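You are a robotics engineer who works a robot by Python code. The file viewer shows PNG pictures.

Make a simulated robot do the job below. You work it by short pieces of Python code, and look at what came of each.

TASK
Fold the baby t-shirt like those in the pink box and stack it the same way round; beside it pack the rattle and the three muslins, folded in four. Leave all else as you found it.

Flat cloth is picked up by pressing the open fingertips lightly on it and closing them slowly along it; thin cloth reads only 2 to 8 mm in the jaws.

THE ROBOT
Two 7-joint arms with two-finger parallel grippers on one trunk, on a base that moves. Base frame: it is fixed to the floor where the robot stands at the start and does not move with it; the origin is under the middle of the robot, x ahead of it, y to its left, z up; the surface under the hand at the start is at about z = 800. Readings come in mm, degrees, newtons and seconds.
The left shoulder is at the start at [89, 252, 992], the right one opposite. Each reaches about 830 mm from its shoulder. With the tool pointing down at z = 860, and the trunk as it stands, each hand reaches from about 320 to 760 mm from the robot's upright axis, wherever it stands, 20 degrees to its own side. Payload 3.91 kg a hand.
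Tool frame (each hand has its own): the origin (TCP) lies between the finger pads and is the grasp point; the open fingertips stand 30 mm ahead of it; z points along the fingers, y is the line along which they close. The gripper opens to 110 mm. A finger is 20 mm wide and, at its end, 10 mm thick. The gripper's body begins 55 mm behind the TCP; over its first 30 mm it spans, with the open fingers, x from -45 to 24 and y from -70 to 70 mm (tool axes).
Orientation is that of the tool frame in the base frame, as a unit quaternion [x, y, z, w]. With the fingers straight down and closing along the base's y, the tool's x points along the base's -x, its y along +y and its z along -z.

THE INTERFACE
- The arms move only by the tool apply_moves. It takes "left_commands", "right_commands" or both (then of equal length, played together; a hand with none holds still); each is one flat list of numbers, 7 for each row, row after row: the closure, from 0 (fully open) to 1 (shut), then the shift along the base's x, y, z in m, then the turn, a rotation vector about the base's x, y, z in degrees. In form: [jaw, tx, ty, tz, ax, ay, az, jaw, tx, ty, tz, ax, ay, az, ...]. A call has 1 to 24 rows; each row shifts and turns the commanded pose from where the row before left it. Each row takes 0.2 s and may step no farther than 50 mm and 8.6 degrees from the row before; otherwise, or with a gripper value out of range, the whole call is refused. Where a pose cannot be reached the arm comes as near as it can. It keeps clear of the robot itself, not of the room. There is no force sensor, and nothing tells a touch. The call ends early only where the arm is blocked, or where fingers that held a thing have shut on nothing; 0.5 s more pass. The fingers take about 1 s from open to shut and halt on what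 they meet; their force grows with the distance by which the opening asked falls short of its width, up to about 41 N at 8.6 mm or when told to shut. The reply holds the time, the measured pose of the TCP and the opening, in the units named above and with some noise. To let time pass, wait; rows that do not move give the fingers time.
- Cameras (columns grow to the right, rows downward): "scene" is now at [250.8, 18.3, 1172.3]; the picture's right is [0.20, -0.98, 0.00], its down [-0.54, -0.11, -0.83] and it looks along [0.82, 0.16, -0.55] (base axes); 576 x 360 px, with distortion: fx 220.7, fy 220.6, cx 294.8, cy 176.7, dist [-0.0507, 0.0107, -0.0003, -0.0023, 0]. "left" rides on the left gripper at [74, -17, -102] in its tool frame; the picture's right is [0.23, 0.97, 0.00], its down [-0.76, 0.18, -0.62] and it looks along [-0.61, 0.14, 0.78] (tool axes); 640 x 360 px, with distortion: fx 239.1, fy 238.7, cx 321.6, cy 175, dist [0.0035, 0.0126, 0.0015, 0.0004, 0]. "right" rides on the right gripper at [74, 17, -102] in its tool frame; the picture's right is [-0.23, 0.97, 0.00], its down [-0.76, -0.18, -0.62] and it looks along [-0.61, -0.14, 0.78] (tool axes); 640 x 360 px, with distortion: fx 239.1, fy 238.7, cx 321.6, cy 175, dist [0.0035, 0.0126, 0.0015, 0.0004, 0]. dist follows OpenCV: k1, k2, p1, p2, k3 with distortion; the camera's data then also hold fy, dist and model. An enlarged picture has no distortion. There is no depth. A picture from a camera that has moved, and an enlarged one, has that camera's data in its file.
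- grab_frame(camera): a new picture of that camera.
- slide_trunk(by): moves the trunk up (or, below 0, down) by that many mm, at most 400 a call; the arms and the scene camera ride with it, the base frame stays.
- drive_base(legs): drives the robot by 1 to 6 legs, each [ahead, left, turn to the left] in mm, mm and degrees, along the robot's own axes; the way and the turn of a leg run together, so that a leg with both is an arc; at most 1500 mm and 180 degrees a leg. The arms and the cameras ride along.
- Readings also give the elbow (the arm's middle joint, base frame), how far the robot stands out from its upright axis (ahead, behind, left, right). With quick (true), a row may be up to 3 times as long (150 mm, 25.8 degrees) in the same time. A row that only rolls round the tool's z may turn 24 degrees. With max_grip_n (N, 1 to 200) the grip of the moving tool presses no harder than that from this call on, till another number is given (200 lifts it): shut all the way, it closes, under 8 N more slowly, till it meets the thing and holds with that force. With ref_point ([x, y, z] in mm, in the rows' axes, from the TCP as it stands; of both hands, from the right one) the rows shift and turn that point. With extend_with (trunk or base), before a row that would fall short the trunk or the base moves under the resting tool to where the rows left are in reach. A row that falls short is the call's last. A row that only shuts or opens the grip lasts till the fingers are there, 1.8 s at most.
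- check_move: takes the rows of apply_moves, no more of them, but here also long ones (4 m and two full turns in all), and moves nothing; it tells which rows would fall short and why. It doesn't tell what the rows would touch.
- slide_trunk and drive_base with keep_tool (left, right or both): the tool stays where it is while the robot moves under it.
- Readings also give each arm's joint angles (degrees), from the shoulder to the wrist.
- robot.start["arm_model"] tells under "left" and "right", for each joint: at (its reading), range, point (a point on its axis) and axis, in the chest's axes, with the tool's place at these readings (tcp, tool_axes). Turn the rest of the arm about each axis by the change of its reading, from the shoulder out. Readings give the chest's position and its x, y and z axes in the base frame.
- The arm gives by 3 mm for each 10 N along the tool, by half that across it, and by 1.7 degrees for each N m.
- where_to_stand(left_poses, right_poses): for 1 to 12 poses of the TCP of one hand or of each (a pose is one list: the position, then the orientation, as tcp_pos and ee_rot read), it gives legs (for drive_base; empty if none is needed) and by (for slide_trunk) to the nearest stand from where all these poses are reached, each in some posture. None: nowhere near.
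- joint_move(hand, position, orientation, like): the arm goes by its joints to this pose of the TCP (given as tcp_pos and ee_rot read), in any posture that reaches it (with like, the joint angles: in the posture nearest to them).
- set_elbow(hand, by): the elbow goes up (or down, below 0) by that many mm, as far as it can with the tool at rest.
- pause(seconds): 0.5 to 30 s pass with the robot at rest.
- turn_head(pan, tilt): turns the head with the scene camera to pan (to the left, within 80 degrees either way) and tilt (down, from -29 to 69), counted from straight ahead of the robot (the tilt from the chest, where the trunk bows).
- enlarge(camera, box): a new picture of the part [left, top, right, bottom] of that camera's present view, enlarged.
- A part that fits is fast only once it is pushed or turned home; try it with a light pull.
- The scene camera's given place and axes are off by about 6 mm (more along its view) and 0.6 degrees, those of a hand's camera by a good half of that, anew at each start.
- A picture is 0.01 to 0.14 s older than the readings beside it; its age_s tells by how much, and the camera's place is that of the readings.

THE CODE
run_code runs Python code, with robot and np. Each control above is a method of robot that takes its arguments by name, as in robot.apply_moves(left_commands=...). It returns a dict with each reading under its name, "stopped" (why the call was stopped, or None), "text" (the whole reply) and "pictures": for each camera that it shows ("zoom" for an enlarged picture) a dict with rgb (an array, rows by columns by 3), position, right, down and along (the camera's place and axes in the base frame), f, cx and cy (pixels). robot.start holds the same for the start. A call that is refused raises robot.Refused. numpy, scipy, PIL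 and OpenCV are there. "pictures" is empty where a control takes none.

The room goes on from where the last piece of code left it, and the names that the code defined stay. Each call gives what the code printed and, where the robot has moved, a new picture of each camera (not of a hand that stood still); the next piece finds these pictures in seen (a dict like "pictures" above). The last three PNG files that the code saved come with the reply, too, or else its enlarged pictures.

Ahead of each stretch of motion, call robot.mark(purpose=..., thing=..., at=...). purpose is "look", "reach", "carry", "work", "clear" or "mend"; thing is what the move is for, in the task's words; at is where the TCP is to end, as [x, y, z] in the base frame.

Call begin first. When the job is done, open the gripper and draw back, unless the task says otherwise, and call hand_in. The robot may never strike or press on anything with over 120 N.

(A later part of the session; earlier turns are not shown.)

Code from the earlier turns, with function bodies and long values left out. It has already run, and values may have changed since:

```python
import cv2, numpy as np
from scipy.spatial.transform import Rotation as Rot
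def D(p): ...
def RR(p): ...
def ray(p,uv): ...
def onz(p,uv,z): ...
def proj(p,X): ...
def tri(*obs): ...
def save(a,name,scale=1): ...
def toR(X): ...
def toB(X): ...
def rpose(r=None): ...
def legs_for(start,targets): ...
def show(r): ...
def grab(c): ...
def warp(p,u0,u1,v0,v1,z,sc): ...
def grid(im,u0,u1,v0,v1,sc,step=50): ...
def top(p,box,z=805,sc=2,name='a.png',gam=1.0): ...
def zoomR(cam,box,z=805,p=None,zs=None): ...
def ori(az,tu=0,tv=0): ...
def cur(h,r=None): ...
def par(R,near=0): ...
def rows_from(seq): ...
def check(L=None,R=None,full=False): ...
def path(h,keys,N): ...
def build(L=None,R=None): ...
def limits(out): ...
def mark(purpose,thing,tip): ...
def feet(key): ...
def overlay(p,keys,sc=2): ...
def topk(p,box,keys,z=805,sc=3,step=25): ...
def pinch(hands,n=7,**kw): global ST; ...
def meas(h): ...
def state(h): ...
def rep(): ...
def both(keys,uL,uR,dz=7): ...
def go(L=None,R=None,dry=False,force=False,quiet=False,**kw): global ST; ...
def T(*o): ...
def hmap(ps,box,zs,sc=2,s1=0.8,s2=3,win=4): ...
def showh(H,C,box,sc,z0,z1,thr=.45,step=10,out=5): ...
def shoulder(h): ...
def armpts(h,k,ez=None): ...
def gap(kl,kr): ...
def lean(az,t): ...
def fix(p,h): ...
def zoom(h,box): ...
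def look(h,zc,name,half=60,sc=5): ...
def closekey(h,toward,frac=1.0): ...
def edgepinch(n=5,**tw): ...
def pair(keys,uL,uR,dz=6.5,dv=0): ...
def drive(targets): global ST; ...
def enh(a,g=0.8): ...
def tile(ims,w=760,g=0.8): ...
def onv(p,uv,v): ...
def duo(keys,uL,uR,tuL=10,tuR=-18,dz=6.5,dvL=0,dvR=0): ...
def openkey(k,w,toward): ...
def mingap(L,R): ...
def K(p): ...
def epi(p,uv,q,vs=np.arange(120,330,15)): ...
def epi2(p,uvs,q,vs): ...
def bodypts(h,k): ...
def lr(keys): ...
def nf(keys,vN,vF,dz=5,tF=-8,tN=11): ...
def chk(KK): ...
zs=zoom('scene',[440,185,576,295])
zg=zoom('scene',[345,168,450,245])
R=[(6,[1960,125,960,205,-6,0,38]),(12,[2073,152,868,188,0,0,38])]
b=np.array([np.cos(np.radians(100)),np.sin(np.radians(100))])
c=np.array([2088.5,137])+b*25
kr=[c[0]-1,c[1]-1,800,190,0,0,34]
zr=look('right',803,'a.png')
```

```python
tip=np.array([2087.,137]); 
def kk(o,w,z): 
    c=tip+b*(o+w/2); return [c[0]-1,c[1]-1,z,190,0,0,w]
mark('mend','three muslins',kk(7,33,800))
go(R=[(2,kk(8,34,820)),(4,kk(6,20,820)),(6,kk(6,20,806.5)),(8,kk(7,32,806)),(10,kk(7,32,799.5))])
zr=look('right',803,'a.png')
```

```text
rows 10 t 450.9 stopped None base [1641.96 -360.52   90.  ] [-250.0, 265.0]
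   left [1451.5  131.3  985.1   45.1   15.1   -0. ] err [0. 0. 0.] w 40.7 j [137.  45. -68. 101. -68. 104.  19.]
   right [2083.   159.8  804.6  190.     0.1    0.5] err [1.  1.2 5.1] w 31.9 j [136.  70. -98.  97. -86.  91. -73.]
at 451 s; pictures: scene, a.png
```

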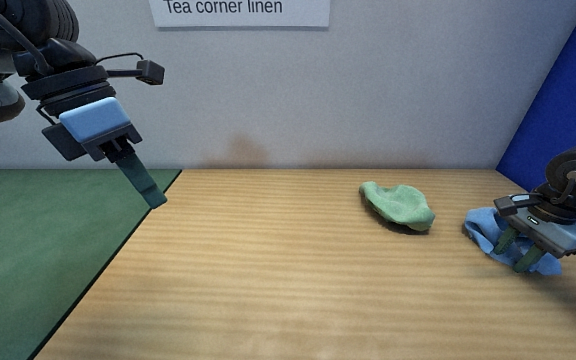

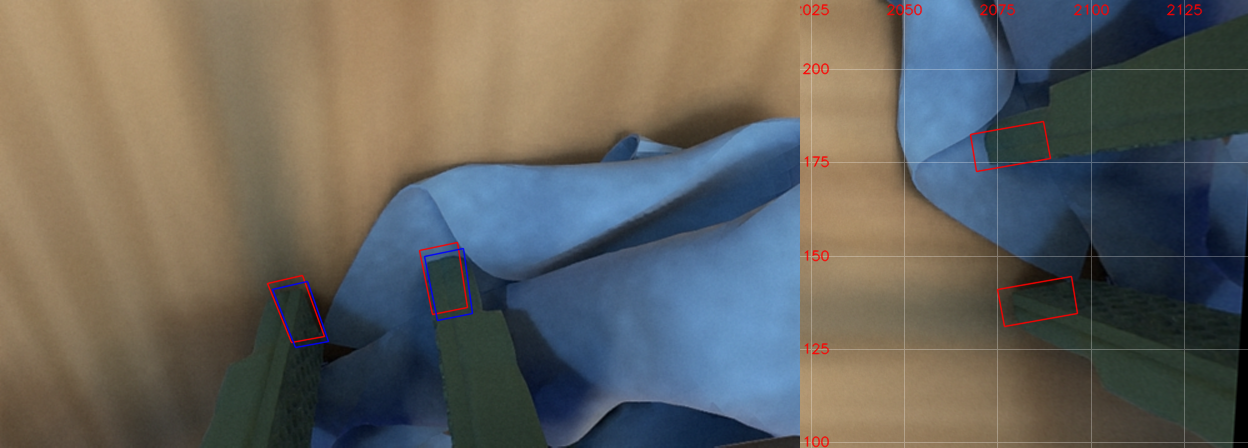

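```python
go(R=[(2,[2081,158,820,186,0,0,32]),(5,[2073,156,822,163,0,0,30])])
zr=look('right',803.5,'a.png')
```

```text
rows 6 t 452.6 stopped None base [1641.94 -360.43   90.  ] [-250.0, 265.0]
   left [1451.6  132.2  984.9   45.2   15.    -0.1] err [0. 0. 0.] w 40.7 j [137.  45. -68. 102. -68. 104.  19.]
   right [2074.5  157.1  821.5  163.     0.2   -0.1] err [ 1.5  1.1 -0.5] w 32.1 j [138.  69. -97.  97. -85.  94. -45.]
at 453 s; pictures: scene, right, a.png
```

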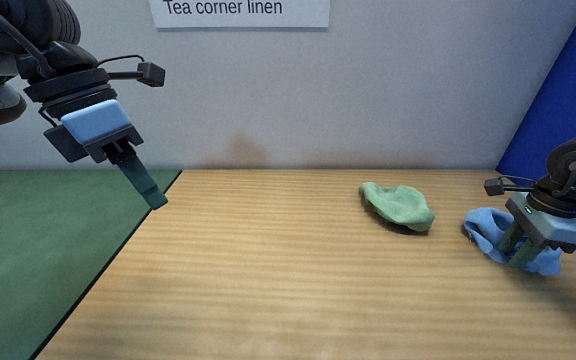

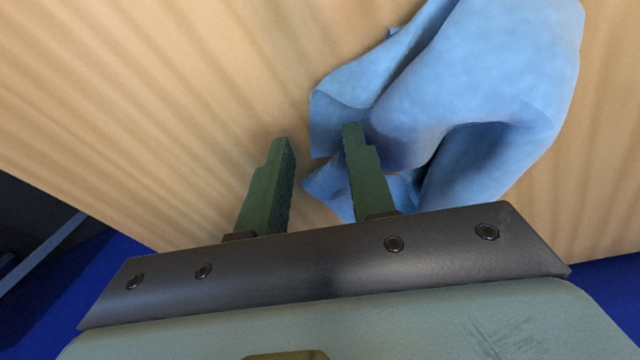

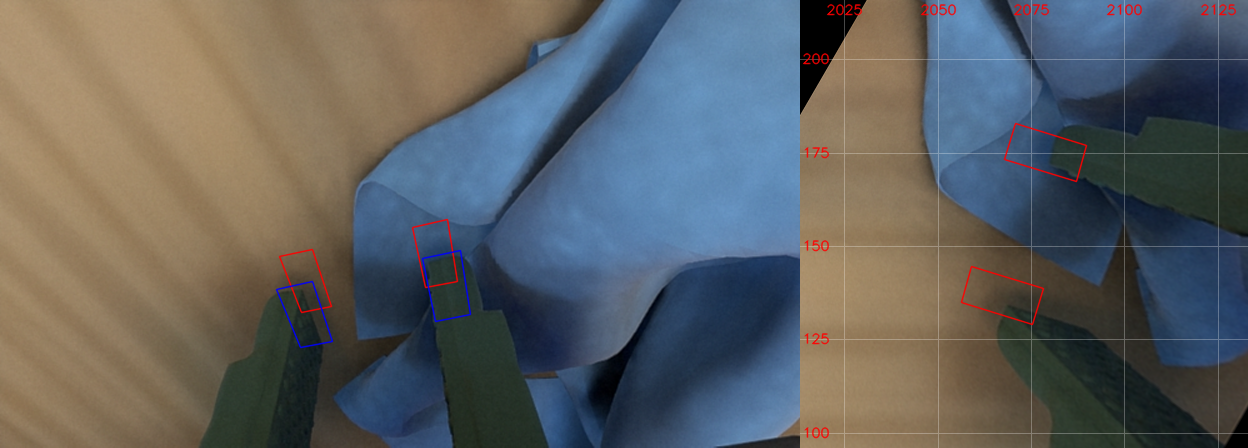

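```python
cd=np.array([np.cos(np.radians(73)),np.sin(np.radians(73))])
def tk(w,t,z,c0=np.array([2073,151.]),w0=28):
    c=c0-cd*(w0-w)/2*0.85; return [c[0],c[1],z,163,t*cd[0],t*cd[1],w]
mark('reach','three muslins',tk(28,1.5,799))
go(R=[(4,tk(28,1.4,799))])
zr=look('right',803,'a.png')
```

```text
rows 4 t 453.7 stopped None base [1641.94 -360.43   90.  ] [-250.0, 265.0]
   left [1451.2  131.8  985.1   45.1   15.1   -0. ] err [0. 0. 0.] w 40.7 j [137.  45. -68. 102. -68. 104.  19.]
   right [2074.2  153.3  803.8  163.     0.4    1.8] err [1.2 2.3 4.8] w 29.5 j [136.  71. -97. 100. -88.  90. -44.]
at 454 s; pictures: scene, right, a.png
```

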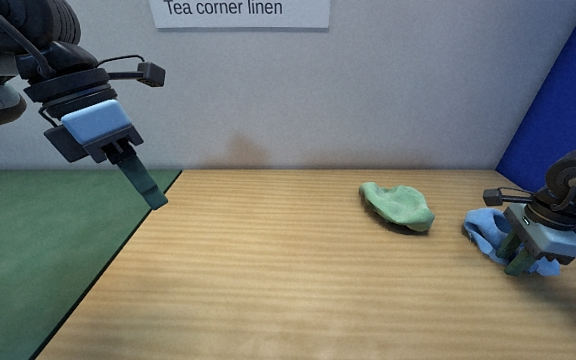

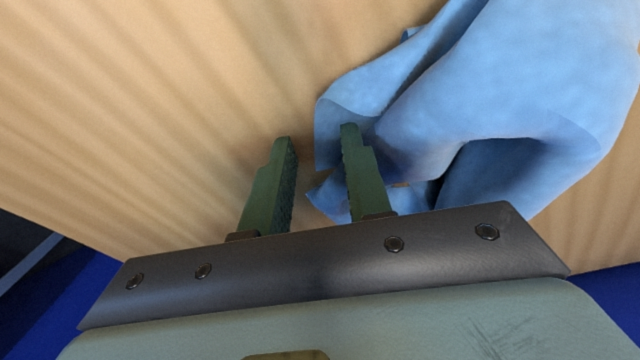

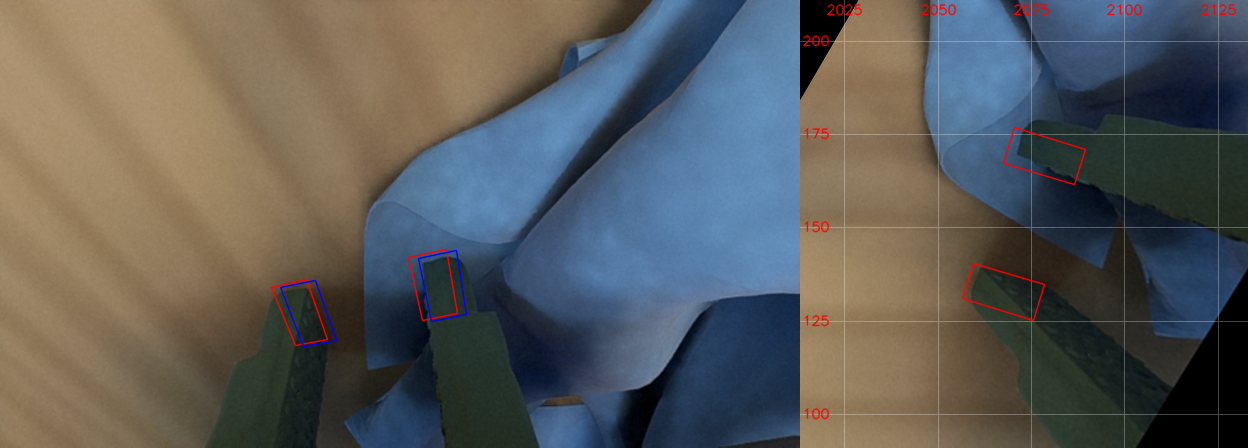

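```python
go(R=[(1,tk(27,1.7,799)),(5,tk(14,2.6,799)),(9,tk(0,3.4,800)),(11,tk(0,3.4,800))])
save(enh(zoom('right',[230,70,420,200])['rgb']),'a.png')
```

```text
rows 11 t 456.0 stopped None base [1641.94 -360.43   90.  ] [-250.0, 265.0]
   left [1451.2  131.9  985.    45.2   15.    -0.1] err [0. 0. 0.] w 40.7 j [137.  45. -68. 102. -68. 104.  19.]
   right [2070.7  141.9  803.9  163.     1.3    3.6] err [1.2 2.3 3.9] w 0.7 j [136.  73. -97. 105. -90.  90. -41.]
at 456 s; pictures: scene, right, a.png
```

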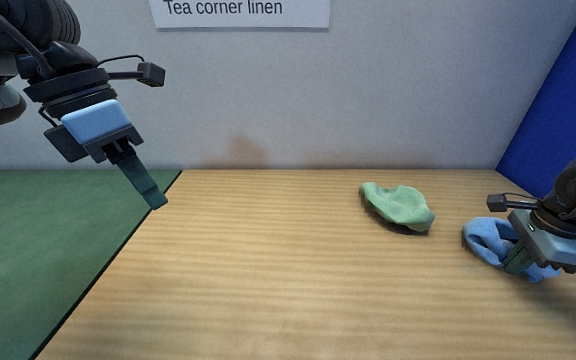

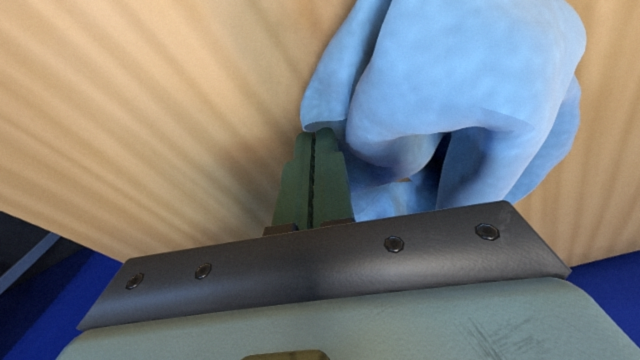

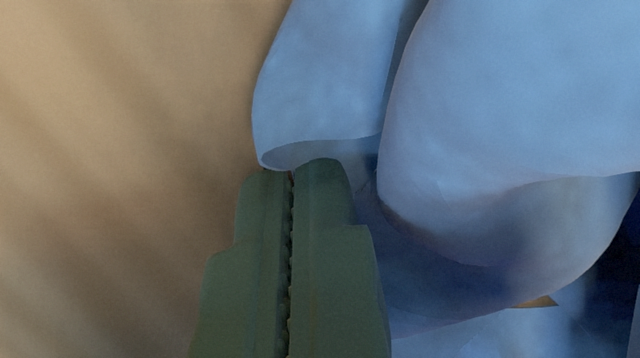

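```python
R=[(4,[2068,135,860,163,0,6,0]),(10,[2050,130,1060,162,-6,20,0]),(15,[1960,135,1215,160,-14,32,0]),(21,[1770,190,1250,152,-10,44,0]),(26,[1632,290,1246,145,-4,52,0])]
L=[(10,[1451,132,985,45,15,0,40]),(26,[1490,135,972,30,69,40,36])]
g=mingap(L,R);print(g); go(L=L,R=R,dry=True)
```

```text
(271, 'cam', 'body', 26)
NOT MOVED 26 {'left': (4.2, 6.1), 'right': (41.6, 3.3)} every row is in reach
at 456 s; pictures: scene
```

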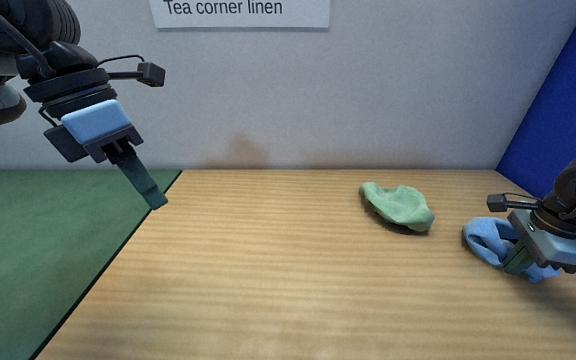

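```python
mark('carry','three muslins',[1632,290,1246]); go(L=L,R=R)
ST=robot.pause(seconds=1.0)
zs=zoom('scene',[200,70,380,230]); save(enh(zs['rgb']),'a.png')
zl=zoom('left',[170,0,470,190]); save(enh(zl['rgb']),'b.png')
```

```text
rows 26 t 463.3 stopped None base [1641.96 -360.52   90.  ] [-250.0, 265.0]
   left [1489.3  134.5  971.8   29.8   69.    40.1] err [-0.7 -0.5 -0.2] w 37.6 j [ 97.  76. -54. 134. -76.  21. -13.]
   right [1633.   290.9 1245.4  145.2   -4.    52.1] err [ 1.   0.9 -0.6] w 0.7 j [ 163.   -1.  -72.   52. -111.   92.   -4.]
at 466 s; pictures: scene, right, left, a.png, b.png
```

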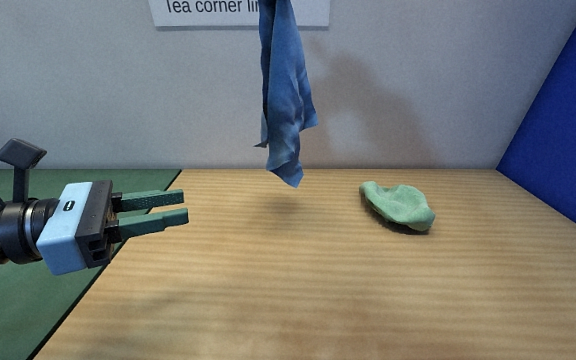

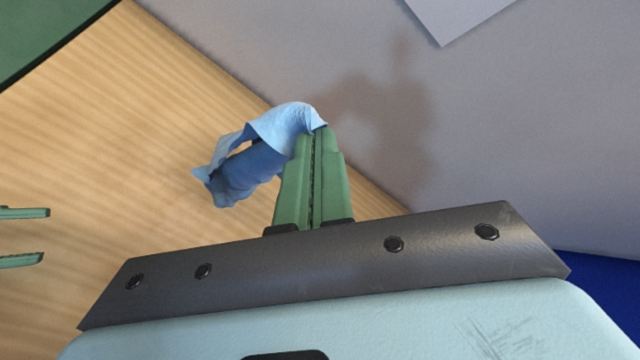

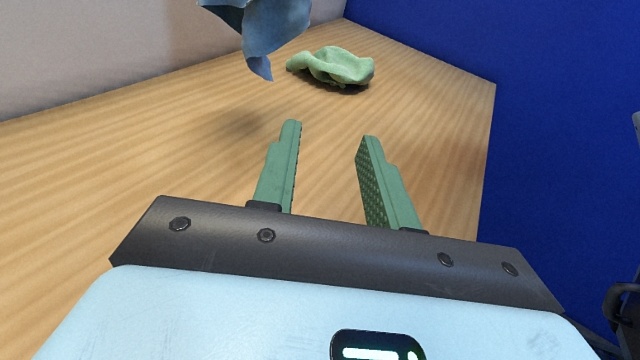

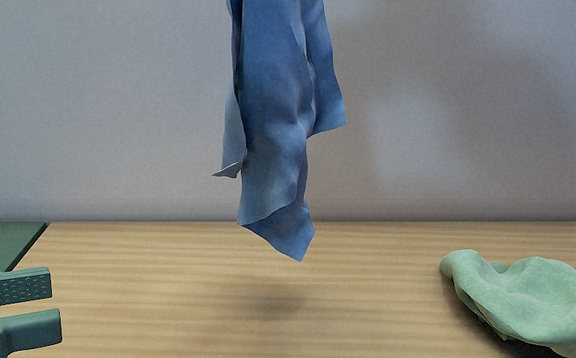

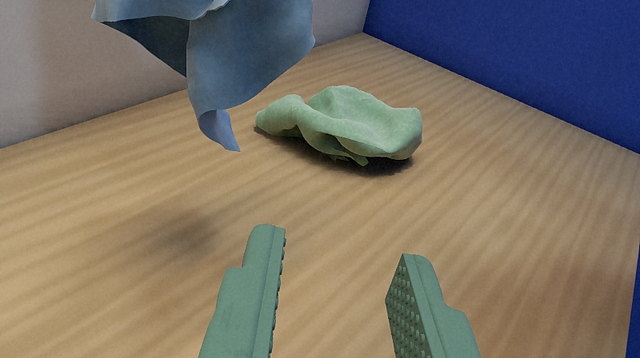

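```python
zr=zoom('right',[160,90,340,220]); zl=zoom('left',[185,0,325,80]); zs=zoom('scene',[240,105,330,195])
save(enh(zr['rgb']),'a.png'); save(enh(zl['rgb']),'b.png'); save(enh(zs['rgb']),'c.png')
```

```text
at 467 s; pictures: a.png, b.png, c.png
```

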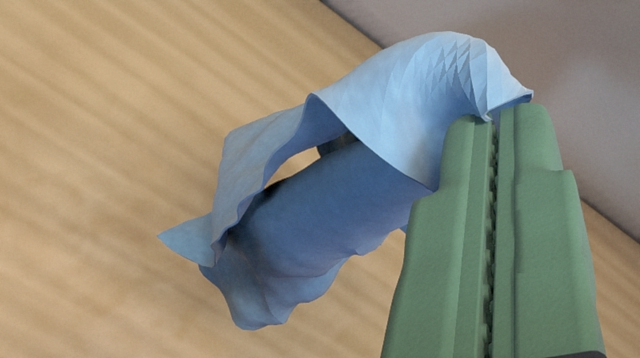

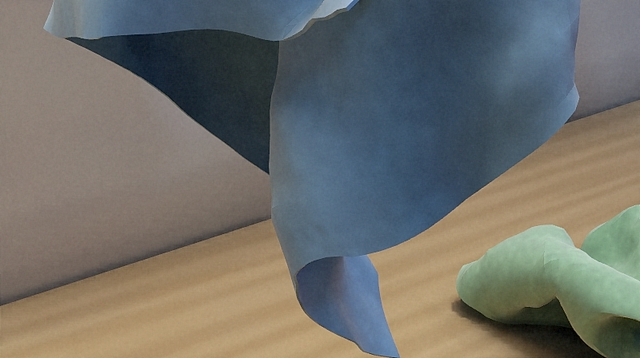

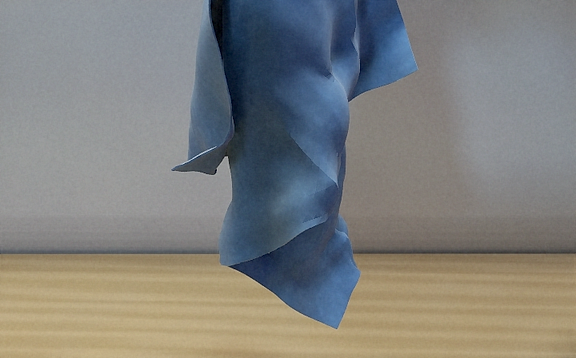

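```python
A0=meas('right')[:3]
X,res=T((zs,(171,170),1),(zr,(157,236),1)); print('tip',np.round(X),res,np.linalg.norm(X-A0))
X2,res=T((zs,(337,329),1),(zl,(398,357),1)); print('low',np.round(X2),res,np.linalg.norm(X2-A0))
def epi3(p,uvs,qs,vs):
    a=enh(p['rgb']).copy(); ims=[enh(q['rgb']).copy() for q in qs]
    cols=[(255,0,0),(0,160,0),(255,0,255),(255,140,0),(0,0,0),(255,255,0)]
    for i,uv in enumerate(uvs):
        col=cols[i%6]; cv2.circle(a,tuple(int(x) for x in uv),3,col,1)
        for q,im in zip(qs,ims):
            for v in vs:
                c=proj(q,toB(onv(p,uv,v)))[0]
                cv2.circle(im,(int(c[0]),int(c[1])),1,col,-1)
                if v%20==0: cv2.putText(im,str(v),(int(c[0])+2,int(c[1])-3),0,0.33,col,1)
    return np.vstack([np.pad(a,((0,0),(0,640-a.shape[1]),(0,0)))]+ims)
save(epi3(zs,[(171,170),(226,146),(216,174),(233,125),(189,155)],[zr,zl],np.arange(220,385,5)),'a.png')
```

```text
tip [1572.  256. 1007.] [1.3 1.3] 247.91298153095954
low [1647.  305.  883.] [1.8 1.8] 362.6814977540416
at 467 s; pictures: a.png
```

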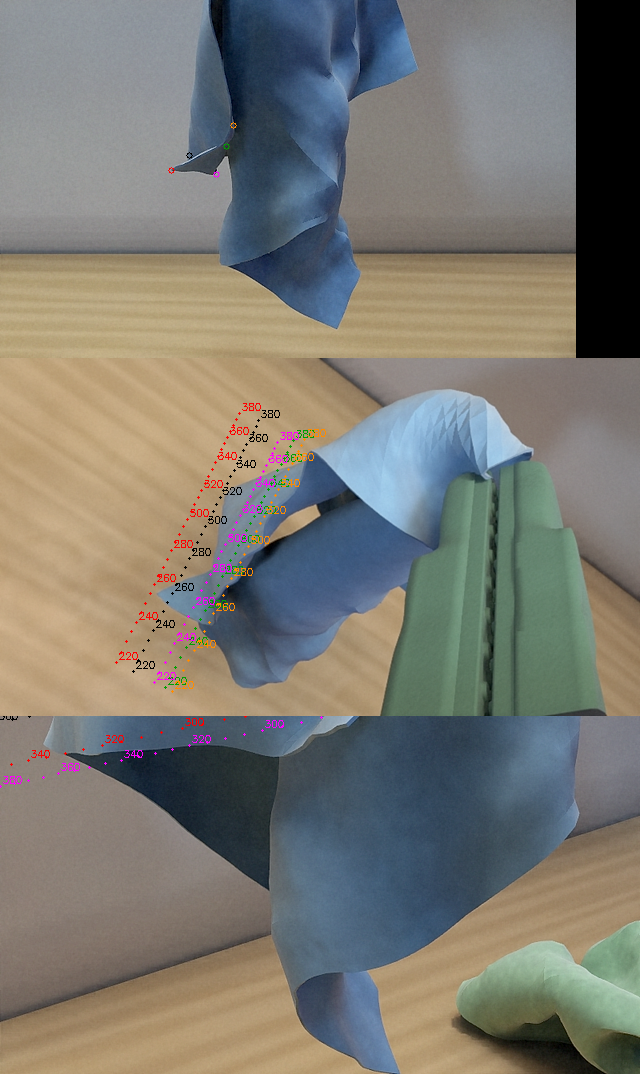

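```python
def keyof(tip,z,x,w,az0):
    z=np.array(z,float);z/=np.linalg.norm(z);x=np.array(x,float);x-=z*(x@z);x/=np.linalg.norm(x)
    return list(tip)+list(par(Rot.from_matrix(np.c_[x,np.cross(z,x),z]),az0))+[w]
zd=np.array([0.93,0.37,-0.05]);zd/=np.linalg.norm(zd); xd=[0.27,-0.68,0.68]
pre=keyof(X-zd*22,zd,xd,28,0); print(np.round(pre))
go(L=[(9,pre)],dry=True)
mark('reach','three muslins',X+zd*18); go(L=[(9,pre)])
zl=zoom('left',[230,20,430,160]); zs2=zoom('scene',[215,110,305,180]); zr2=zoom('right',[130,110,290,220])
kg=keyof(X+zd*18,zd,xd,28,0)
save(overlay(zl,[kg],sc=1.5),'a.png'); save(overlay(zs2,[kg,meas('left')],sc=1.5),'b.png'); save(overlay(zr2,[kg,meas('left')],sc=1.5),'c.png')
```

```text
[1552.  248. 1008.  -25.   81.   32.   28.]
NOT MOVED 9 {'left': (19.5, 7.1)} every row is in reach
rows 9 t 469.4 stopped None base [1641.94 -360.43   90.  ] [-250.0, 265.0]
   left [1552.   247.9 1008.1  -25.3   80.8   32.3] err [ 0.1 -0.3 -0.3] w 28.6 j [ 97.  46. -44. 105. -68.  36. -80.]
   right [1632.9  290.9 1245.2  145.2   -4.    52.1] err [ 0.9  0.9 -0.8] w 0.7 j [ 163.   -1.  -72.   52. -111.   92.   -4.]
at 469 s; pictures: scene, left, a.png, b.png, c.png
```

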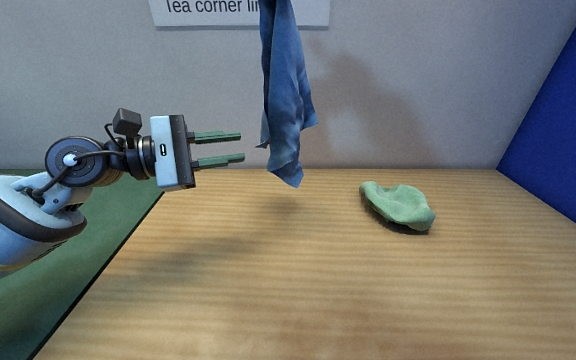

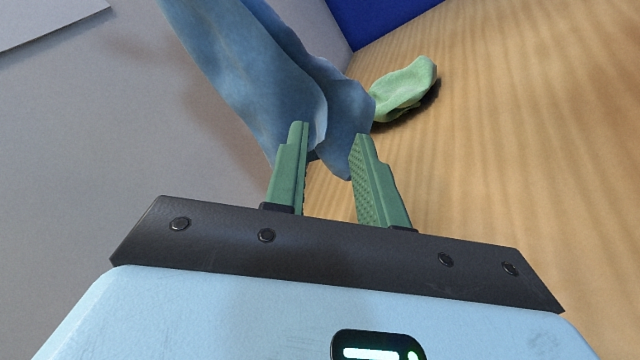

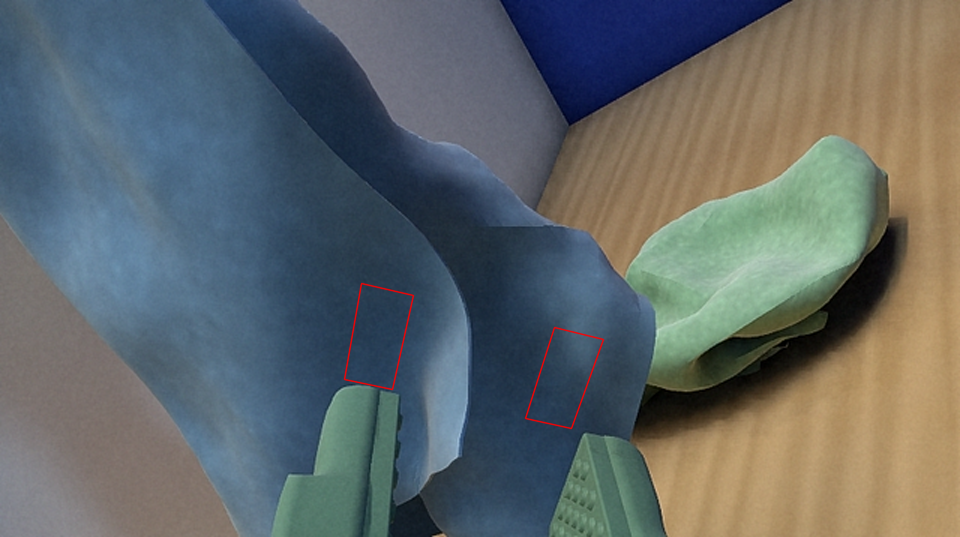

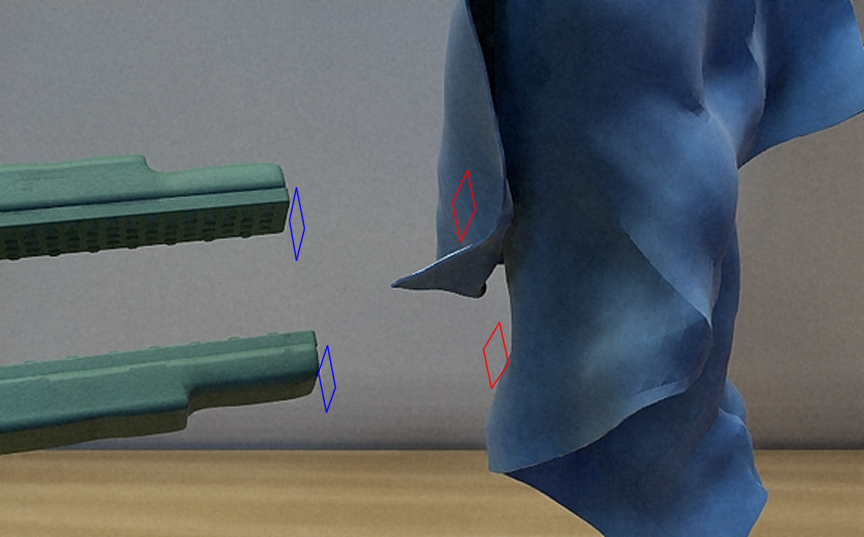

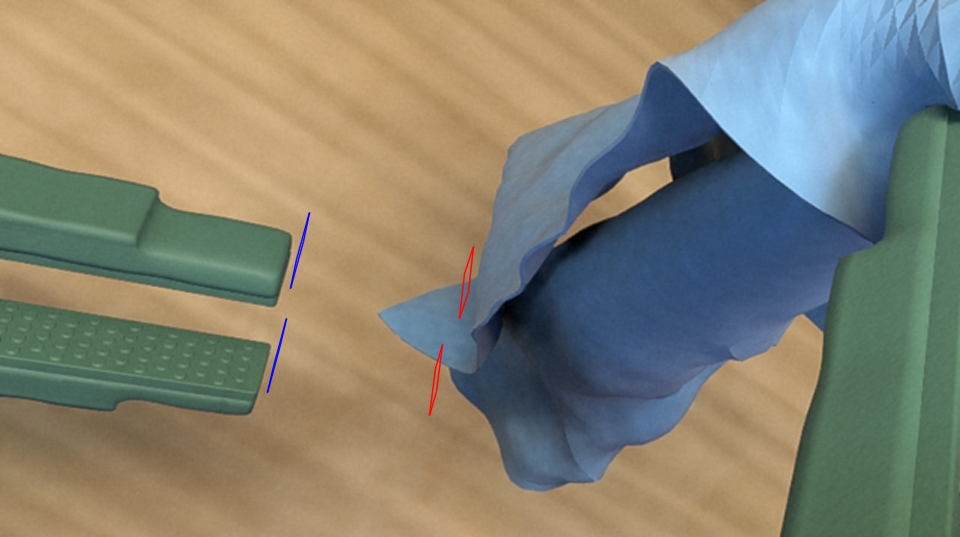

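```python
G=X+zd*23+[0,1,-1]; kg=keyof(G,zd,xd,26,0); kc=kg[:6]+[0]
go(L=[(3,kg),(7,kc),(8,kc)])
zl=zoom('left',[230,20,430,160]); zs2=zoom('scene',[215,110,305,180])
save(enh(zl['rgb']),'a.png'); save(enh(zs2['rgb']),'b.png')
print(np.linalg.norm(meas('left')[:3]-meas('right')[:3]))
```

```text
rows 8 t 471.7 stopped None base [1641.94 -360.43   90.  ] [-250.0, 265.0]
   left [1593.6  265.8 1004.2  -25.3   80.9   32.1] err [-0.1 -0.  -0.9] w 1.8 j [100.  40. -49. 101. -73.  34. -77.]
   right [1632.6  290.7 1245.2  145.2   -4.    52.1] err [ 0.6  0.7 -0.8] w 0.7 j [ 163.   -1.  -72.   52. -111.   92.   -4.]
245.40478050458603
at 473 s; pictures: scene, left, a.png, b.png
```

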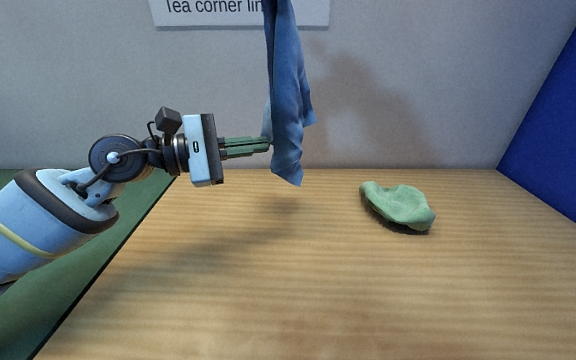

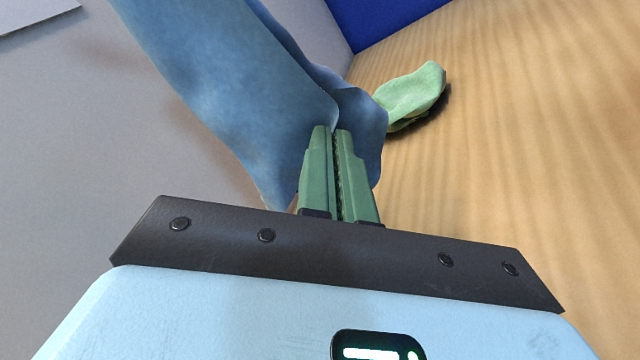

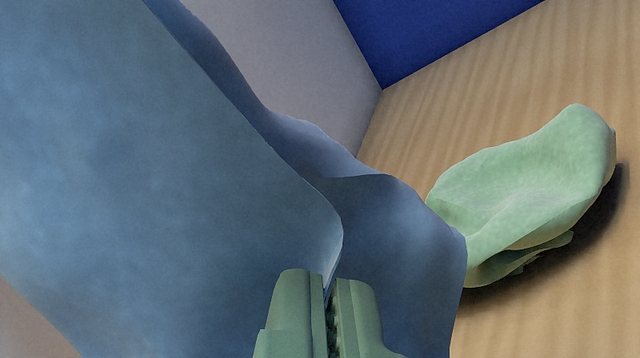

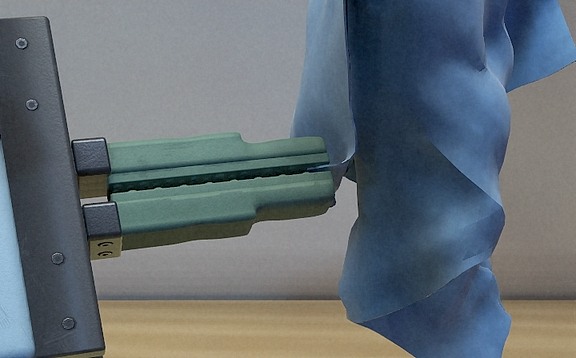

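```python
L=[(5,[1555,235,1035,-19,70,25,0]),(11,[1520,190,1075,-9,50,14,0]),(19,[1500,140,1120,0,30,4,0])]
R=[(5,[1668,262,1238,152,-8,42,0]),(11,[1718,205,1198,166,-13,24,0]),(19,[1740,140,1125,180,-16,4,0])]
a=path('left',L,19);b=path('right',R,19); print(np.round(np.linalg.norm(a[:,:3]-b[:,:3],axis=1)))
g=mingap(L,R);print(g)
if g[0]>20:
    mark('work','three muslins',[1500,140,1120]); go(L=L,R=R)
    zs=zoom('scene',[140,50,420,270]); save(enh(zs['rgb']),'a.png')
```

```text
[245. 243. 240. 237. 235. 234. 233. 232. 232. 233. 234. 234. 233. 232. 232. 233. 235. 237. 239. 240.]
(143, 'cam', 'cam', 19)
rows 19 t 476.7 stopped None base [1641.94 -360.43   90.  ] [-250.0, 265.0]
   left [1499.6  139.7 1119.8    0.1   30.3    4.1] err [-0.4 -0.3 -0.2] w 1.8 j [148.  38. -63.  87. -60. 101. -25.]
   right [1740.6  141.2 1124.8  180.   -15.9    4.1] err [ 0.6  1.2 -0.2] w 0.7 j [154.  25. -68.  79. -64. 110. -23.]
at 478 s; pictures: scene, right, left, a.png
```

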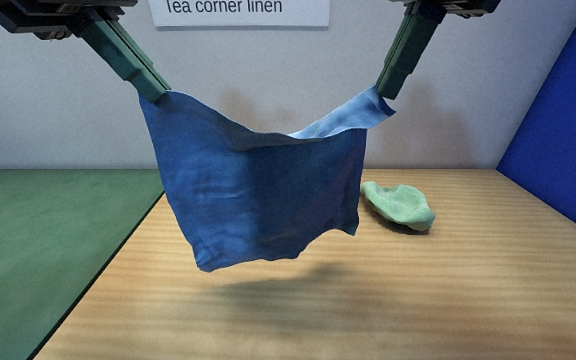

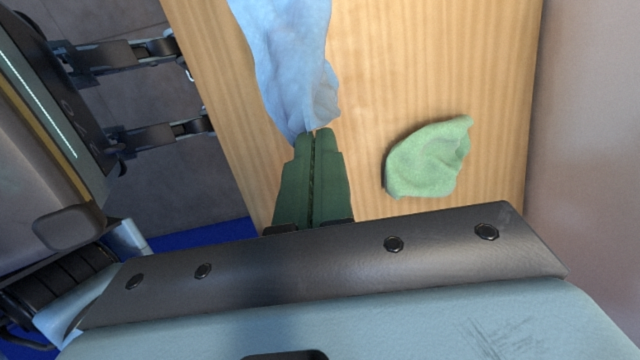

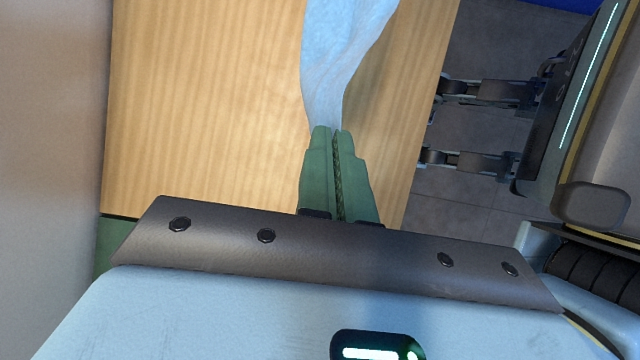

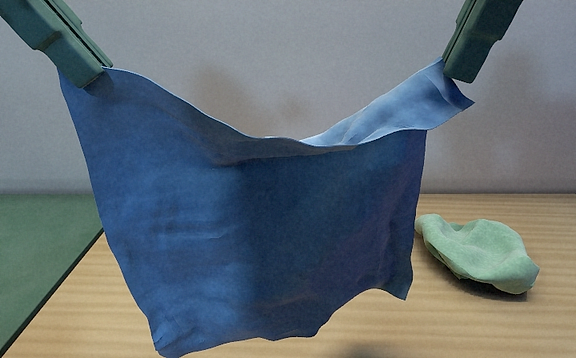

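```python
L=[(16,[1494,140,1122,0,28,2,0])]
R=[(16,[1752,140,1110,52,-38,0,0])]
mark('work','three muslins',R[-1][1]); go(L=L,R=R)
zs=zoom('scene',[140,50,420,270]); save(enh(zs['rgb']),'a.png')
```

```text
rows 20 t 482.2 stopped None base [1641.94 -360.43   90.  ] [-250.0, 265.0]
   left [1494.1  140.3 1121.7   -0.2   28.2    1.8] err [ 0.1  0.3 -0.3] w 1.8 j [148.  37. -63.  84. -59. 105. -26.]
   right [1751.6  140.8 1109.7   52.2  -38.1    0.1] err [-0.4  0.8 -0.3] w 0.4 j [153.  40. -77.  87. -48.  87.  98.]
at 483 s; pictures: scene, right, left, a.png
```

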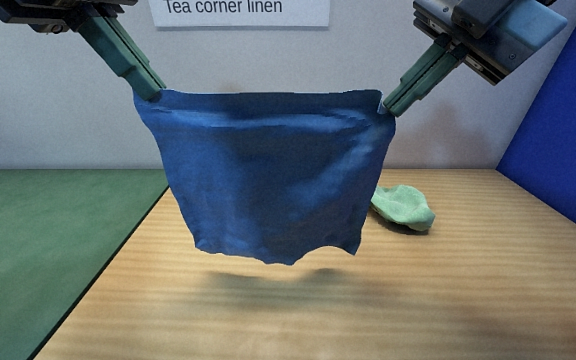

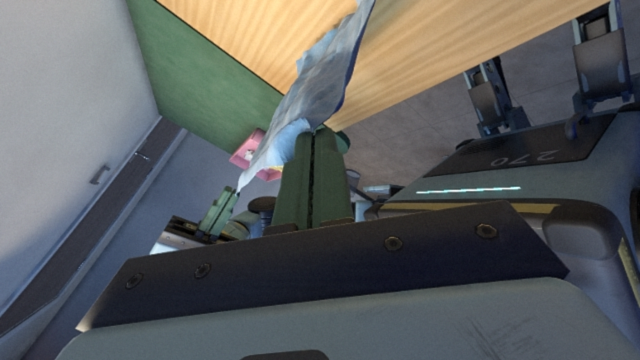

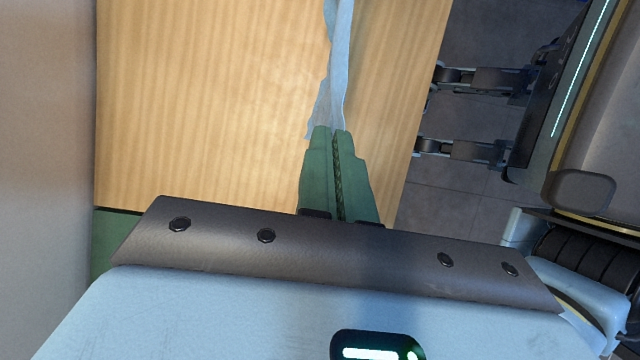

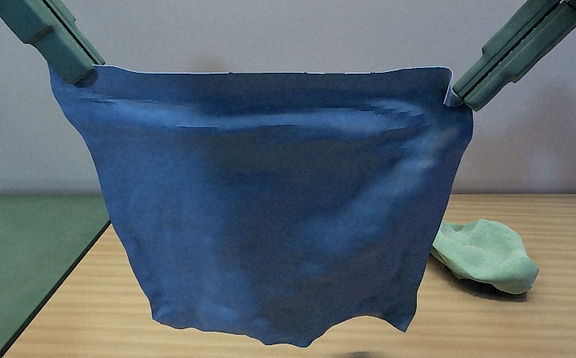

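```python
for nm,uv in (('TL',(52,68)),('top',(280,73)),('TR',(452,70)),('BL',(153,320)),('Bm',(305,346)),('BR',(406,331)),('Ltip',(88,80)),('Rtip',(462,102))):
    print(nm,np.round(onv(zs,uv,145)))
pl=fix(seen['left'],'left');pr=fix(seen['right'],'right')
print(T((zs,(153,320),1),(pl,(305,139),1)))
```

```text
TL [1465.  145. 1127.]
top [1620.  145. 1124.]
TR [1737.  145. 1126.]
BL [1472.  145.  873.]
Bm [1634.  145.  829.]
BR [1745.  145.  855.]
Ltip [1487.  145. 1120.]
Rtip [1749.  145. 1104.]
(array([1478.04,  147.7 ,  873.94]), array([6.4, 6.4]))
at 483 s; pictures: none, as the robot has not moved
```

```python
ks=[(5,198,1092,0),(8,172,1062,0),(13,88,1000,0),(19,10,925,0)]
L=[(n,[1466,v,z,0,26,tv,0]) for n,v,z,tv in ks]; R=[(n,[1717,v,z-8,50,-38,tv,0]) for n,v,z,tv in ks]
go(L=L,R=R,dry=True)
mark('work','three muslins',L[-1][1]); go(L=L,R=R)
pl=fix(grab('left'),'left');pr=fix(grab('right'),'right');ps=grab('scene')
save(np.vstack([top(ps,(1410,1770,-20,210),z=803,sc=2,name=None),np.hstack([top(pl,(1410,1590,-20,210),z=800,sc=2,name=None),top(pr,(1590,1770,-20,210),z=804,sc=2,name=None)])]),'b.png')
```

```text
NOT MOVED 19 {'left': (22.6, 0.7), 'right': (22.6, 0.5)} every row is in reach
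rows 19 t 486.9 stopped None base [1641.94 -360.43   90.  ] [-250.0, 265.0]
   left [1466.4    9.3  923.7    0.2   26.     0.6] err [ 0.4 -0.7 -1.3] w 1.8 j [129.  64. -65. 134. -62.  84. -15.]
   right [1717.8   10.6  917.2   50.1  -38.1   -0.1] err [0.8 0.6 0.2] w 0.4 j [141.  55. -85. 135. -65.  59. 119.]
at 487 s; pictures: scene, right, left, b.png
```

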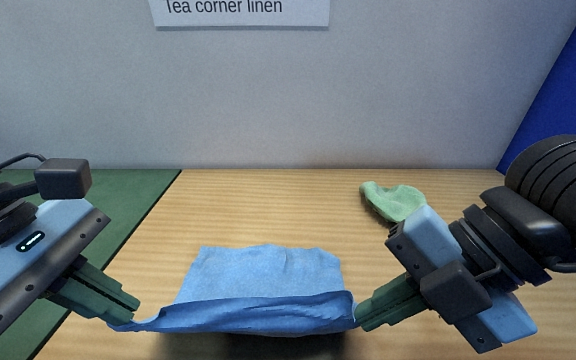

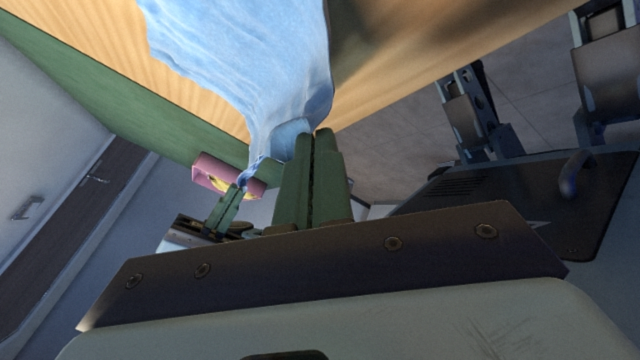

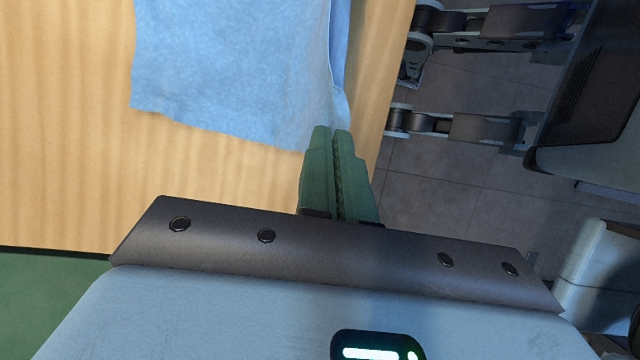

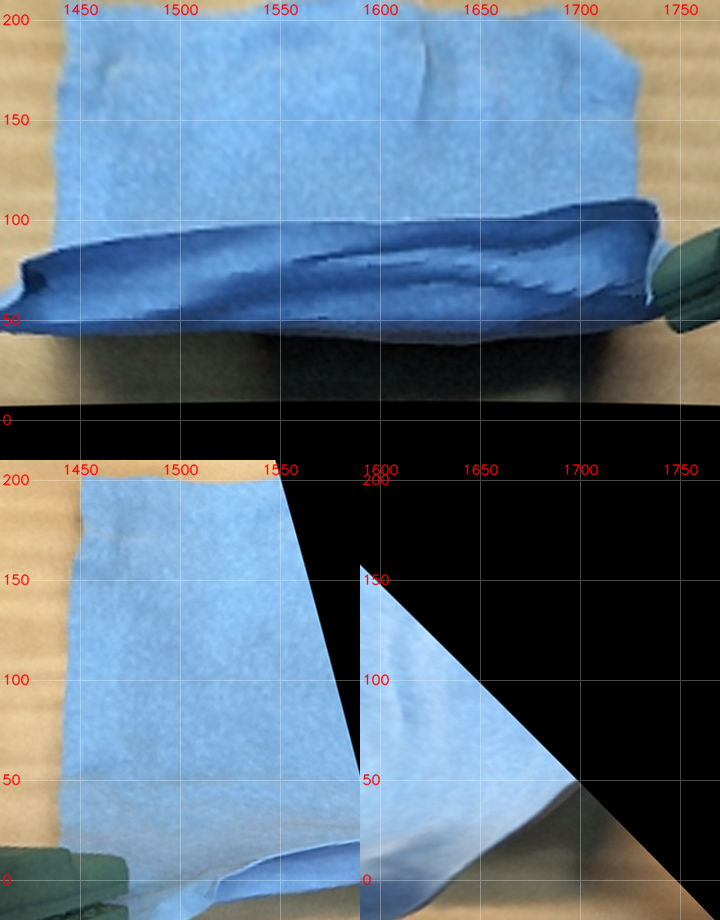

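```python
zs=zoom('scene',[285,232,365,282]); save(enh(zs['rgb']),'a.png')
zs=zoom('scene',[90,225,400,355]); save(enh(zs['rgb']),'b.png')
```

```text
at 487 s; pictures: a.png, b.png
```

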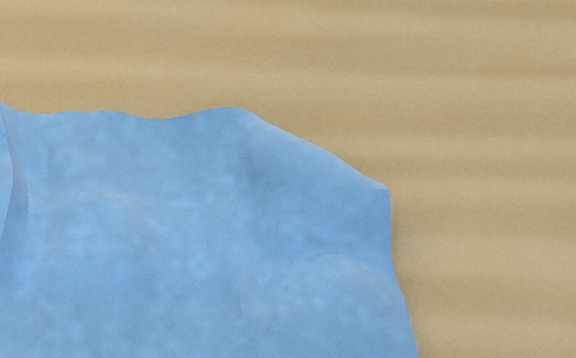

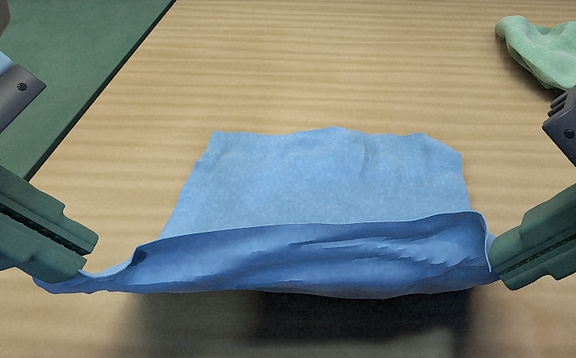

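```python
L=[(6,[1448,-42,920,0,24,-20,0])]; R=[(6,[1698,-42,912,50,-36,-20,0])]
mark('mend','three muslins',L[-1][1]); go(L=L,R=R)
pl=fix(grab('left'),'left');pr=fix(grab('right'),'right');ps=grab('scene')
save(np.vstack([top(ps,(1400,1760,-20,210),z=803,sc=2,name=None),np.hstack([top(pl,(1400,1580,-20,210),z=800,sc=2,name=None),top(pr,(1580,1760,-20,210),z=804,sc=2,name=None)])]),'b.png')
```

```text
rows 6 t 488.6 stopped None base [1641.94 -360.43   90.  ] [-250.0, 265.0]
   left [1447.7  -42.1  918.6    0.    23.9  -19.7] err [-0.3 -0.1 -1.4] w 1.8 j [128.  64. -68. 130. -47.  91. -17.]
   right [1698.3  -41.6  911.9   49.9  -36.2  -19.8] err [ 0.3  0.4 -0.1] w 0.4 j [138.  49. -85. 132. -49.  62. 118.]
at 489 s; pictures: scene, right, left, b.png
```

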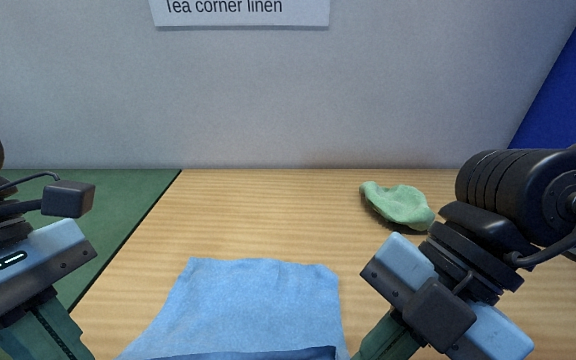

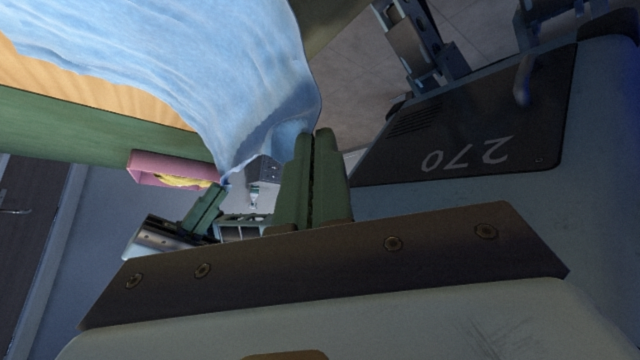

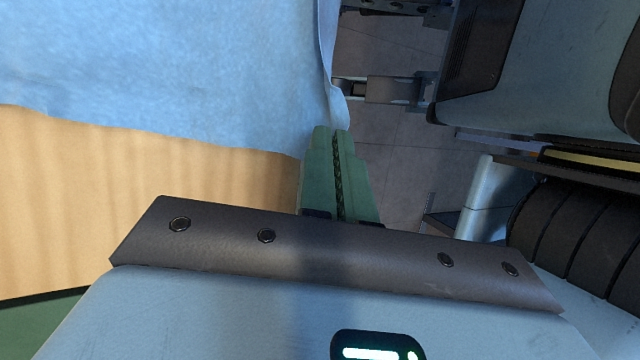

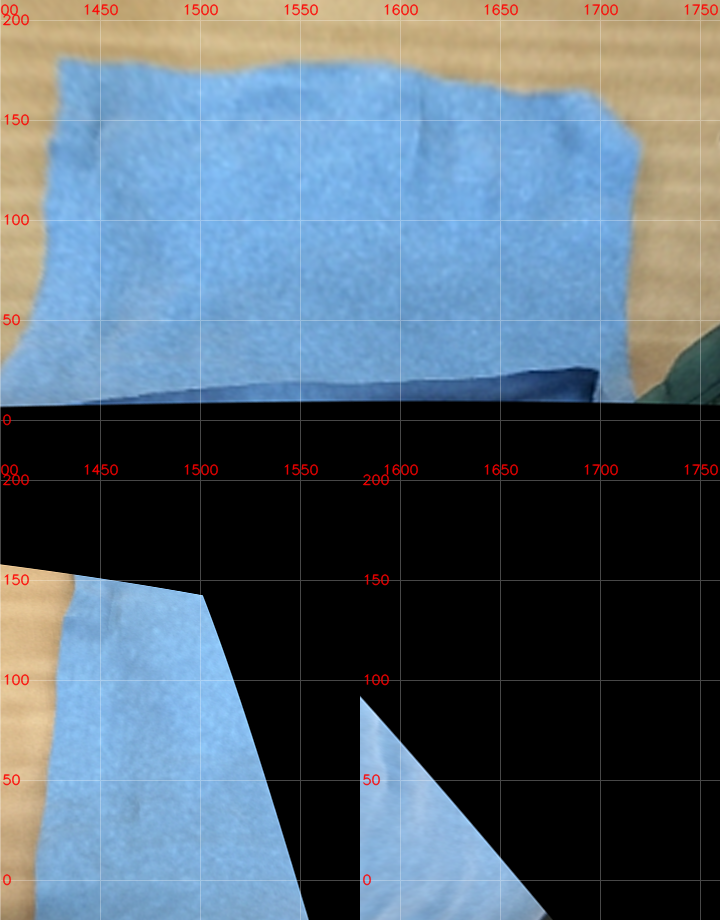

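```python
L=[(3,[1450,18,924,0,23,-14,0]),(7,[1453,92,905,0,20,-18,0]),(10,[1456,136,858,0,17,-25,0]),(13,[1457,149,820,0,16,-28,0])]
R=[(3,[1701,8,917,50,-35,-14,0]),(7,[1705,76,900,50,-32,-18,0]),(10,[1708,118,857,50,-28,-24,0]),(13,[1709,131,823,50,-26,-26,0])]
print(bodypts('right',R[-1][1])[:,2].min(),bodypts('left',L[-1][1])[:,2].min())
mark('work','three muslins',L[-1][1]); go(L=L,R=R)
zs=zoom('scene',[120,235,400,360]); save(enh(zs['rgb']),'a.png')
pl=fix(grab('left'),'left');pr=fix(grab('right'),'right')
save(np.vstack([top(zs,(1400,1760,-20,210),z=803,sc=2,name=None),np.hstack([top(pl,(1400,1580,-20,210),z=802,sc=2,name=None),top(pr,(1580,1760,-20,210),z=806,sc=2,name=None)])]),'b.png')
```

```text
857.4592557482728 847.5437082332937
rows 13 t 491.7 stopped None base [1641.94 -360.43   90.  ] [-250.0, 265.0]
   left [1457.3  148.7  818.2    0.1   16.   -27.8] err [ 0.3 -0.3 -1.8] w 1.8 j [120.  38. -78.  83. -64. 105. -40.]
   right [1709.6  131.7  822.6   49.9  -26.1  -25.9] err [ 0.6  0.7 -0.4] w 0.4 j [129.  32. -92.  88. -51.  82.  93.]
at 492 s; pictures: scene, right, left, a.png, b.png
```

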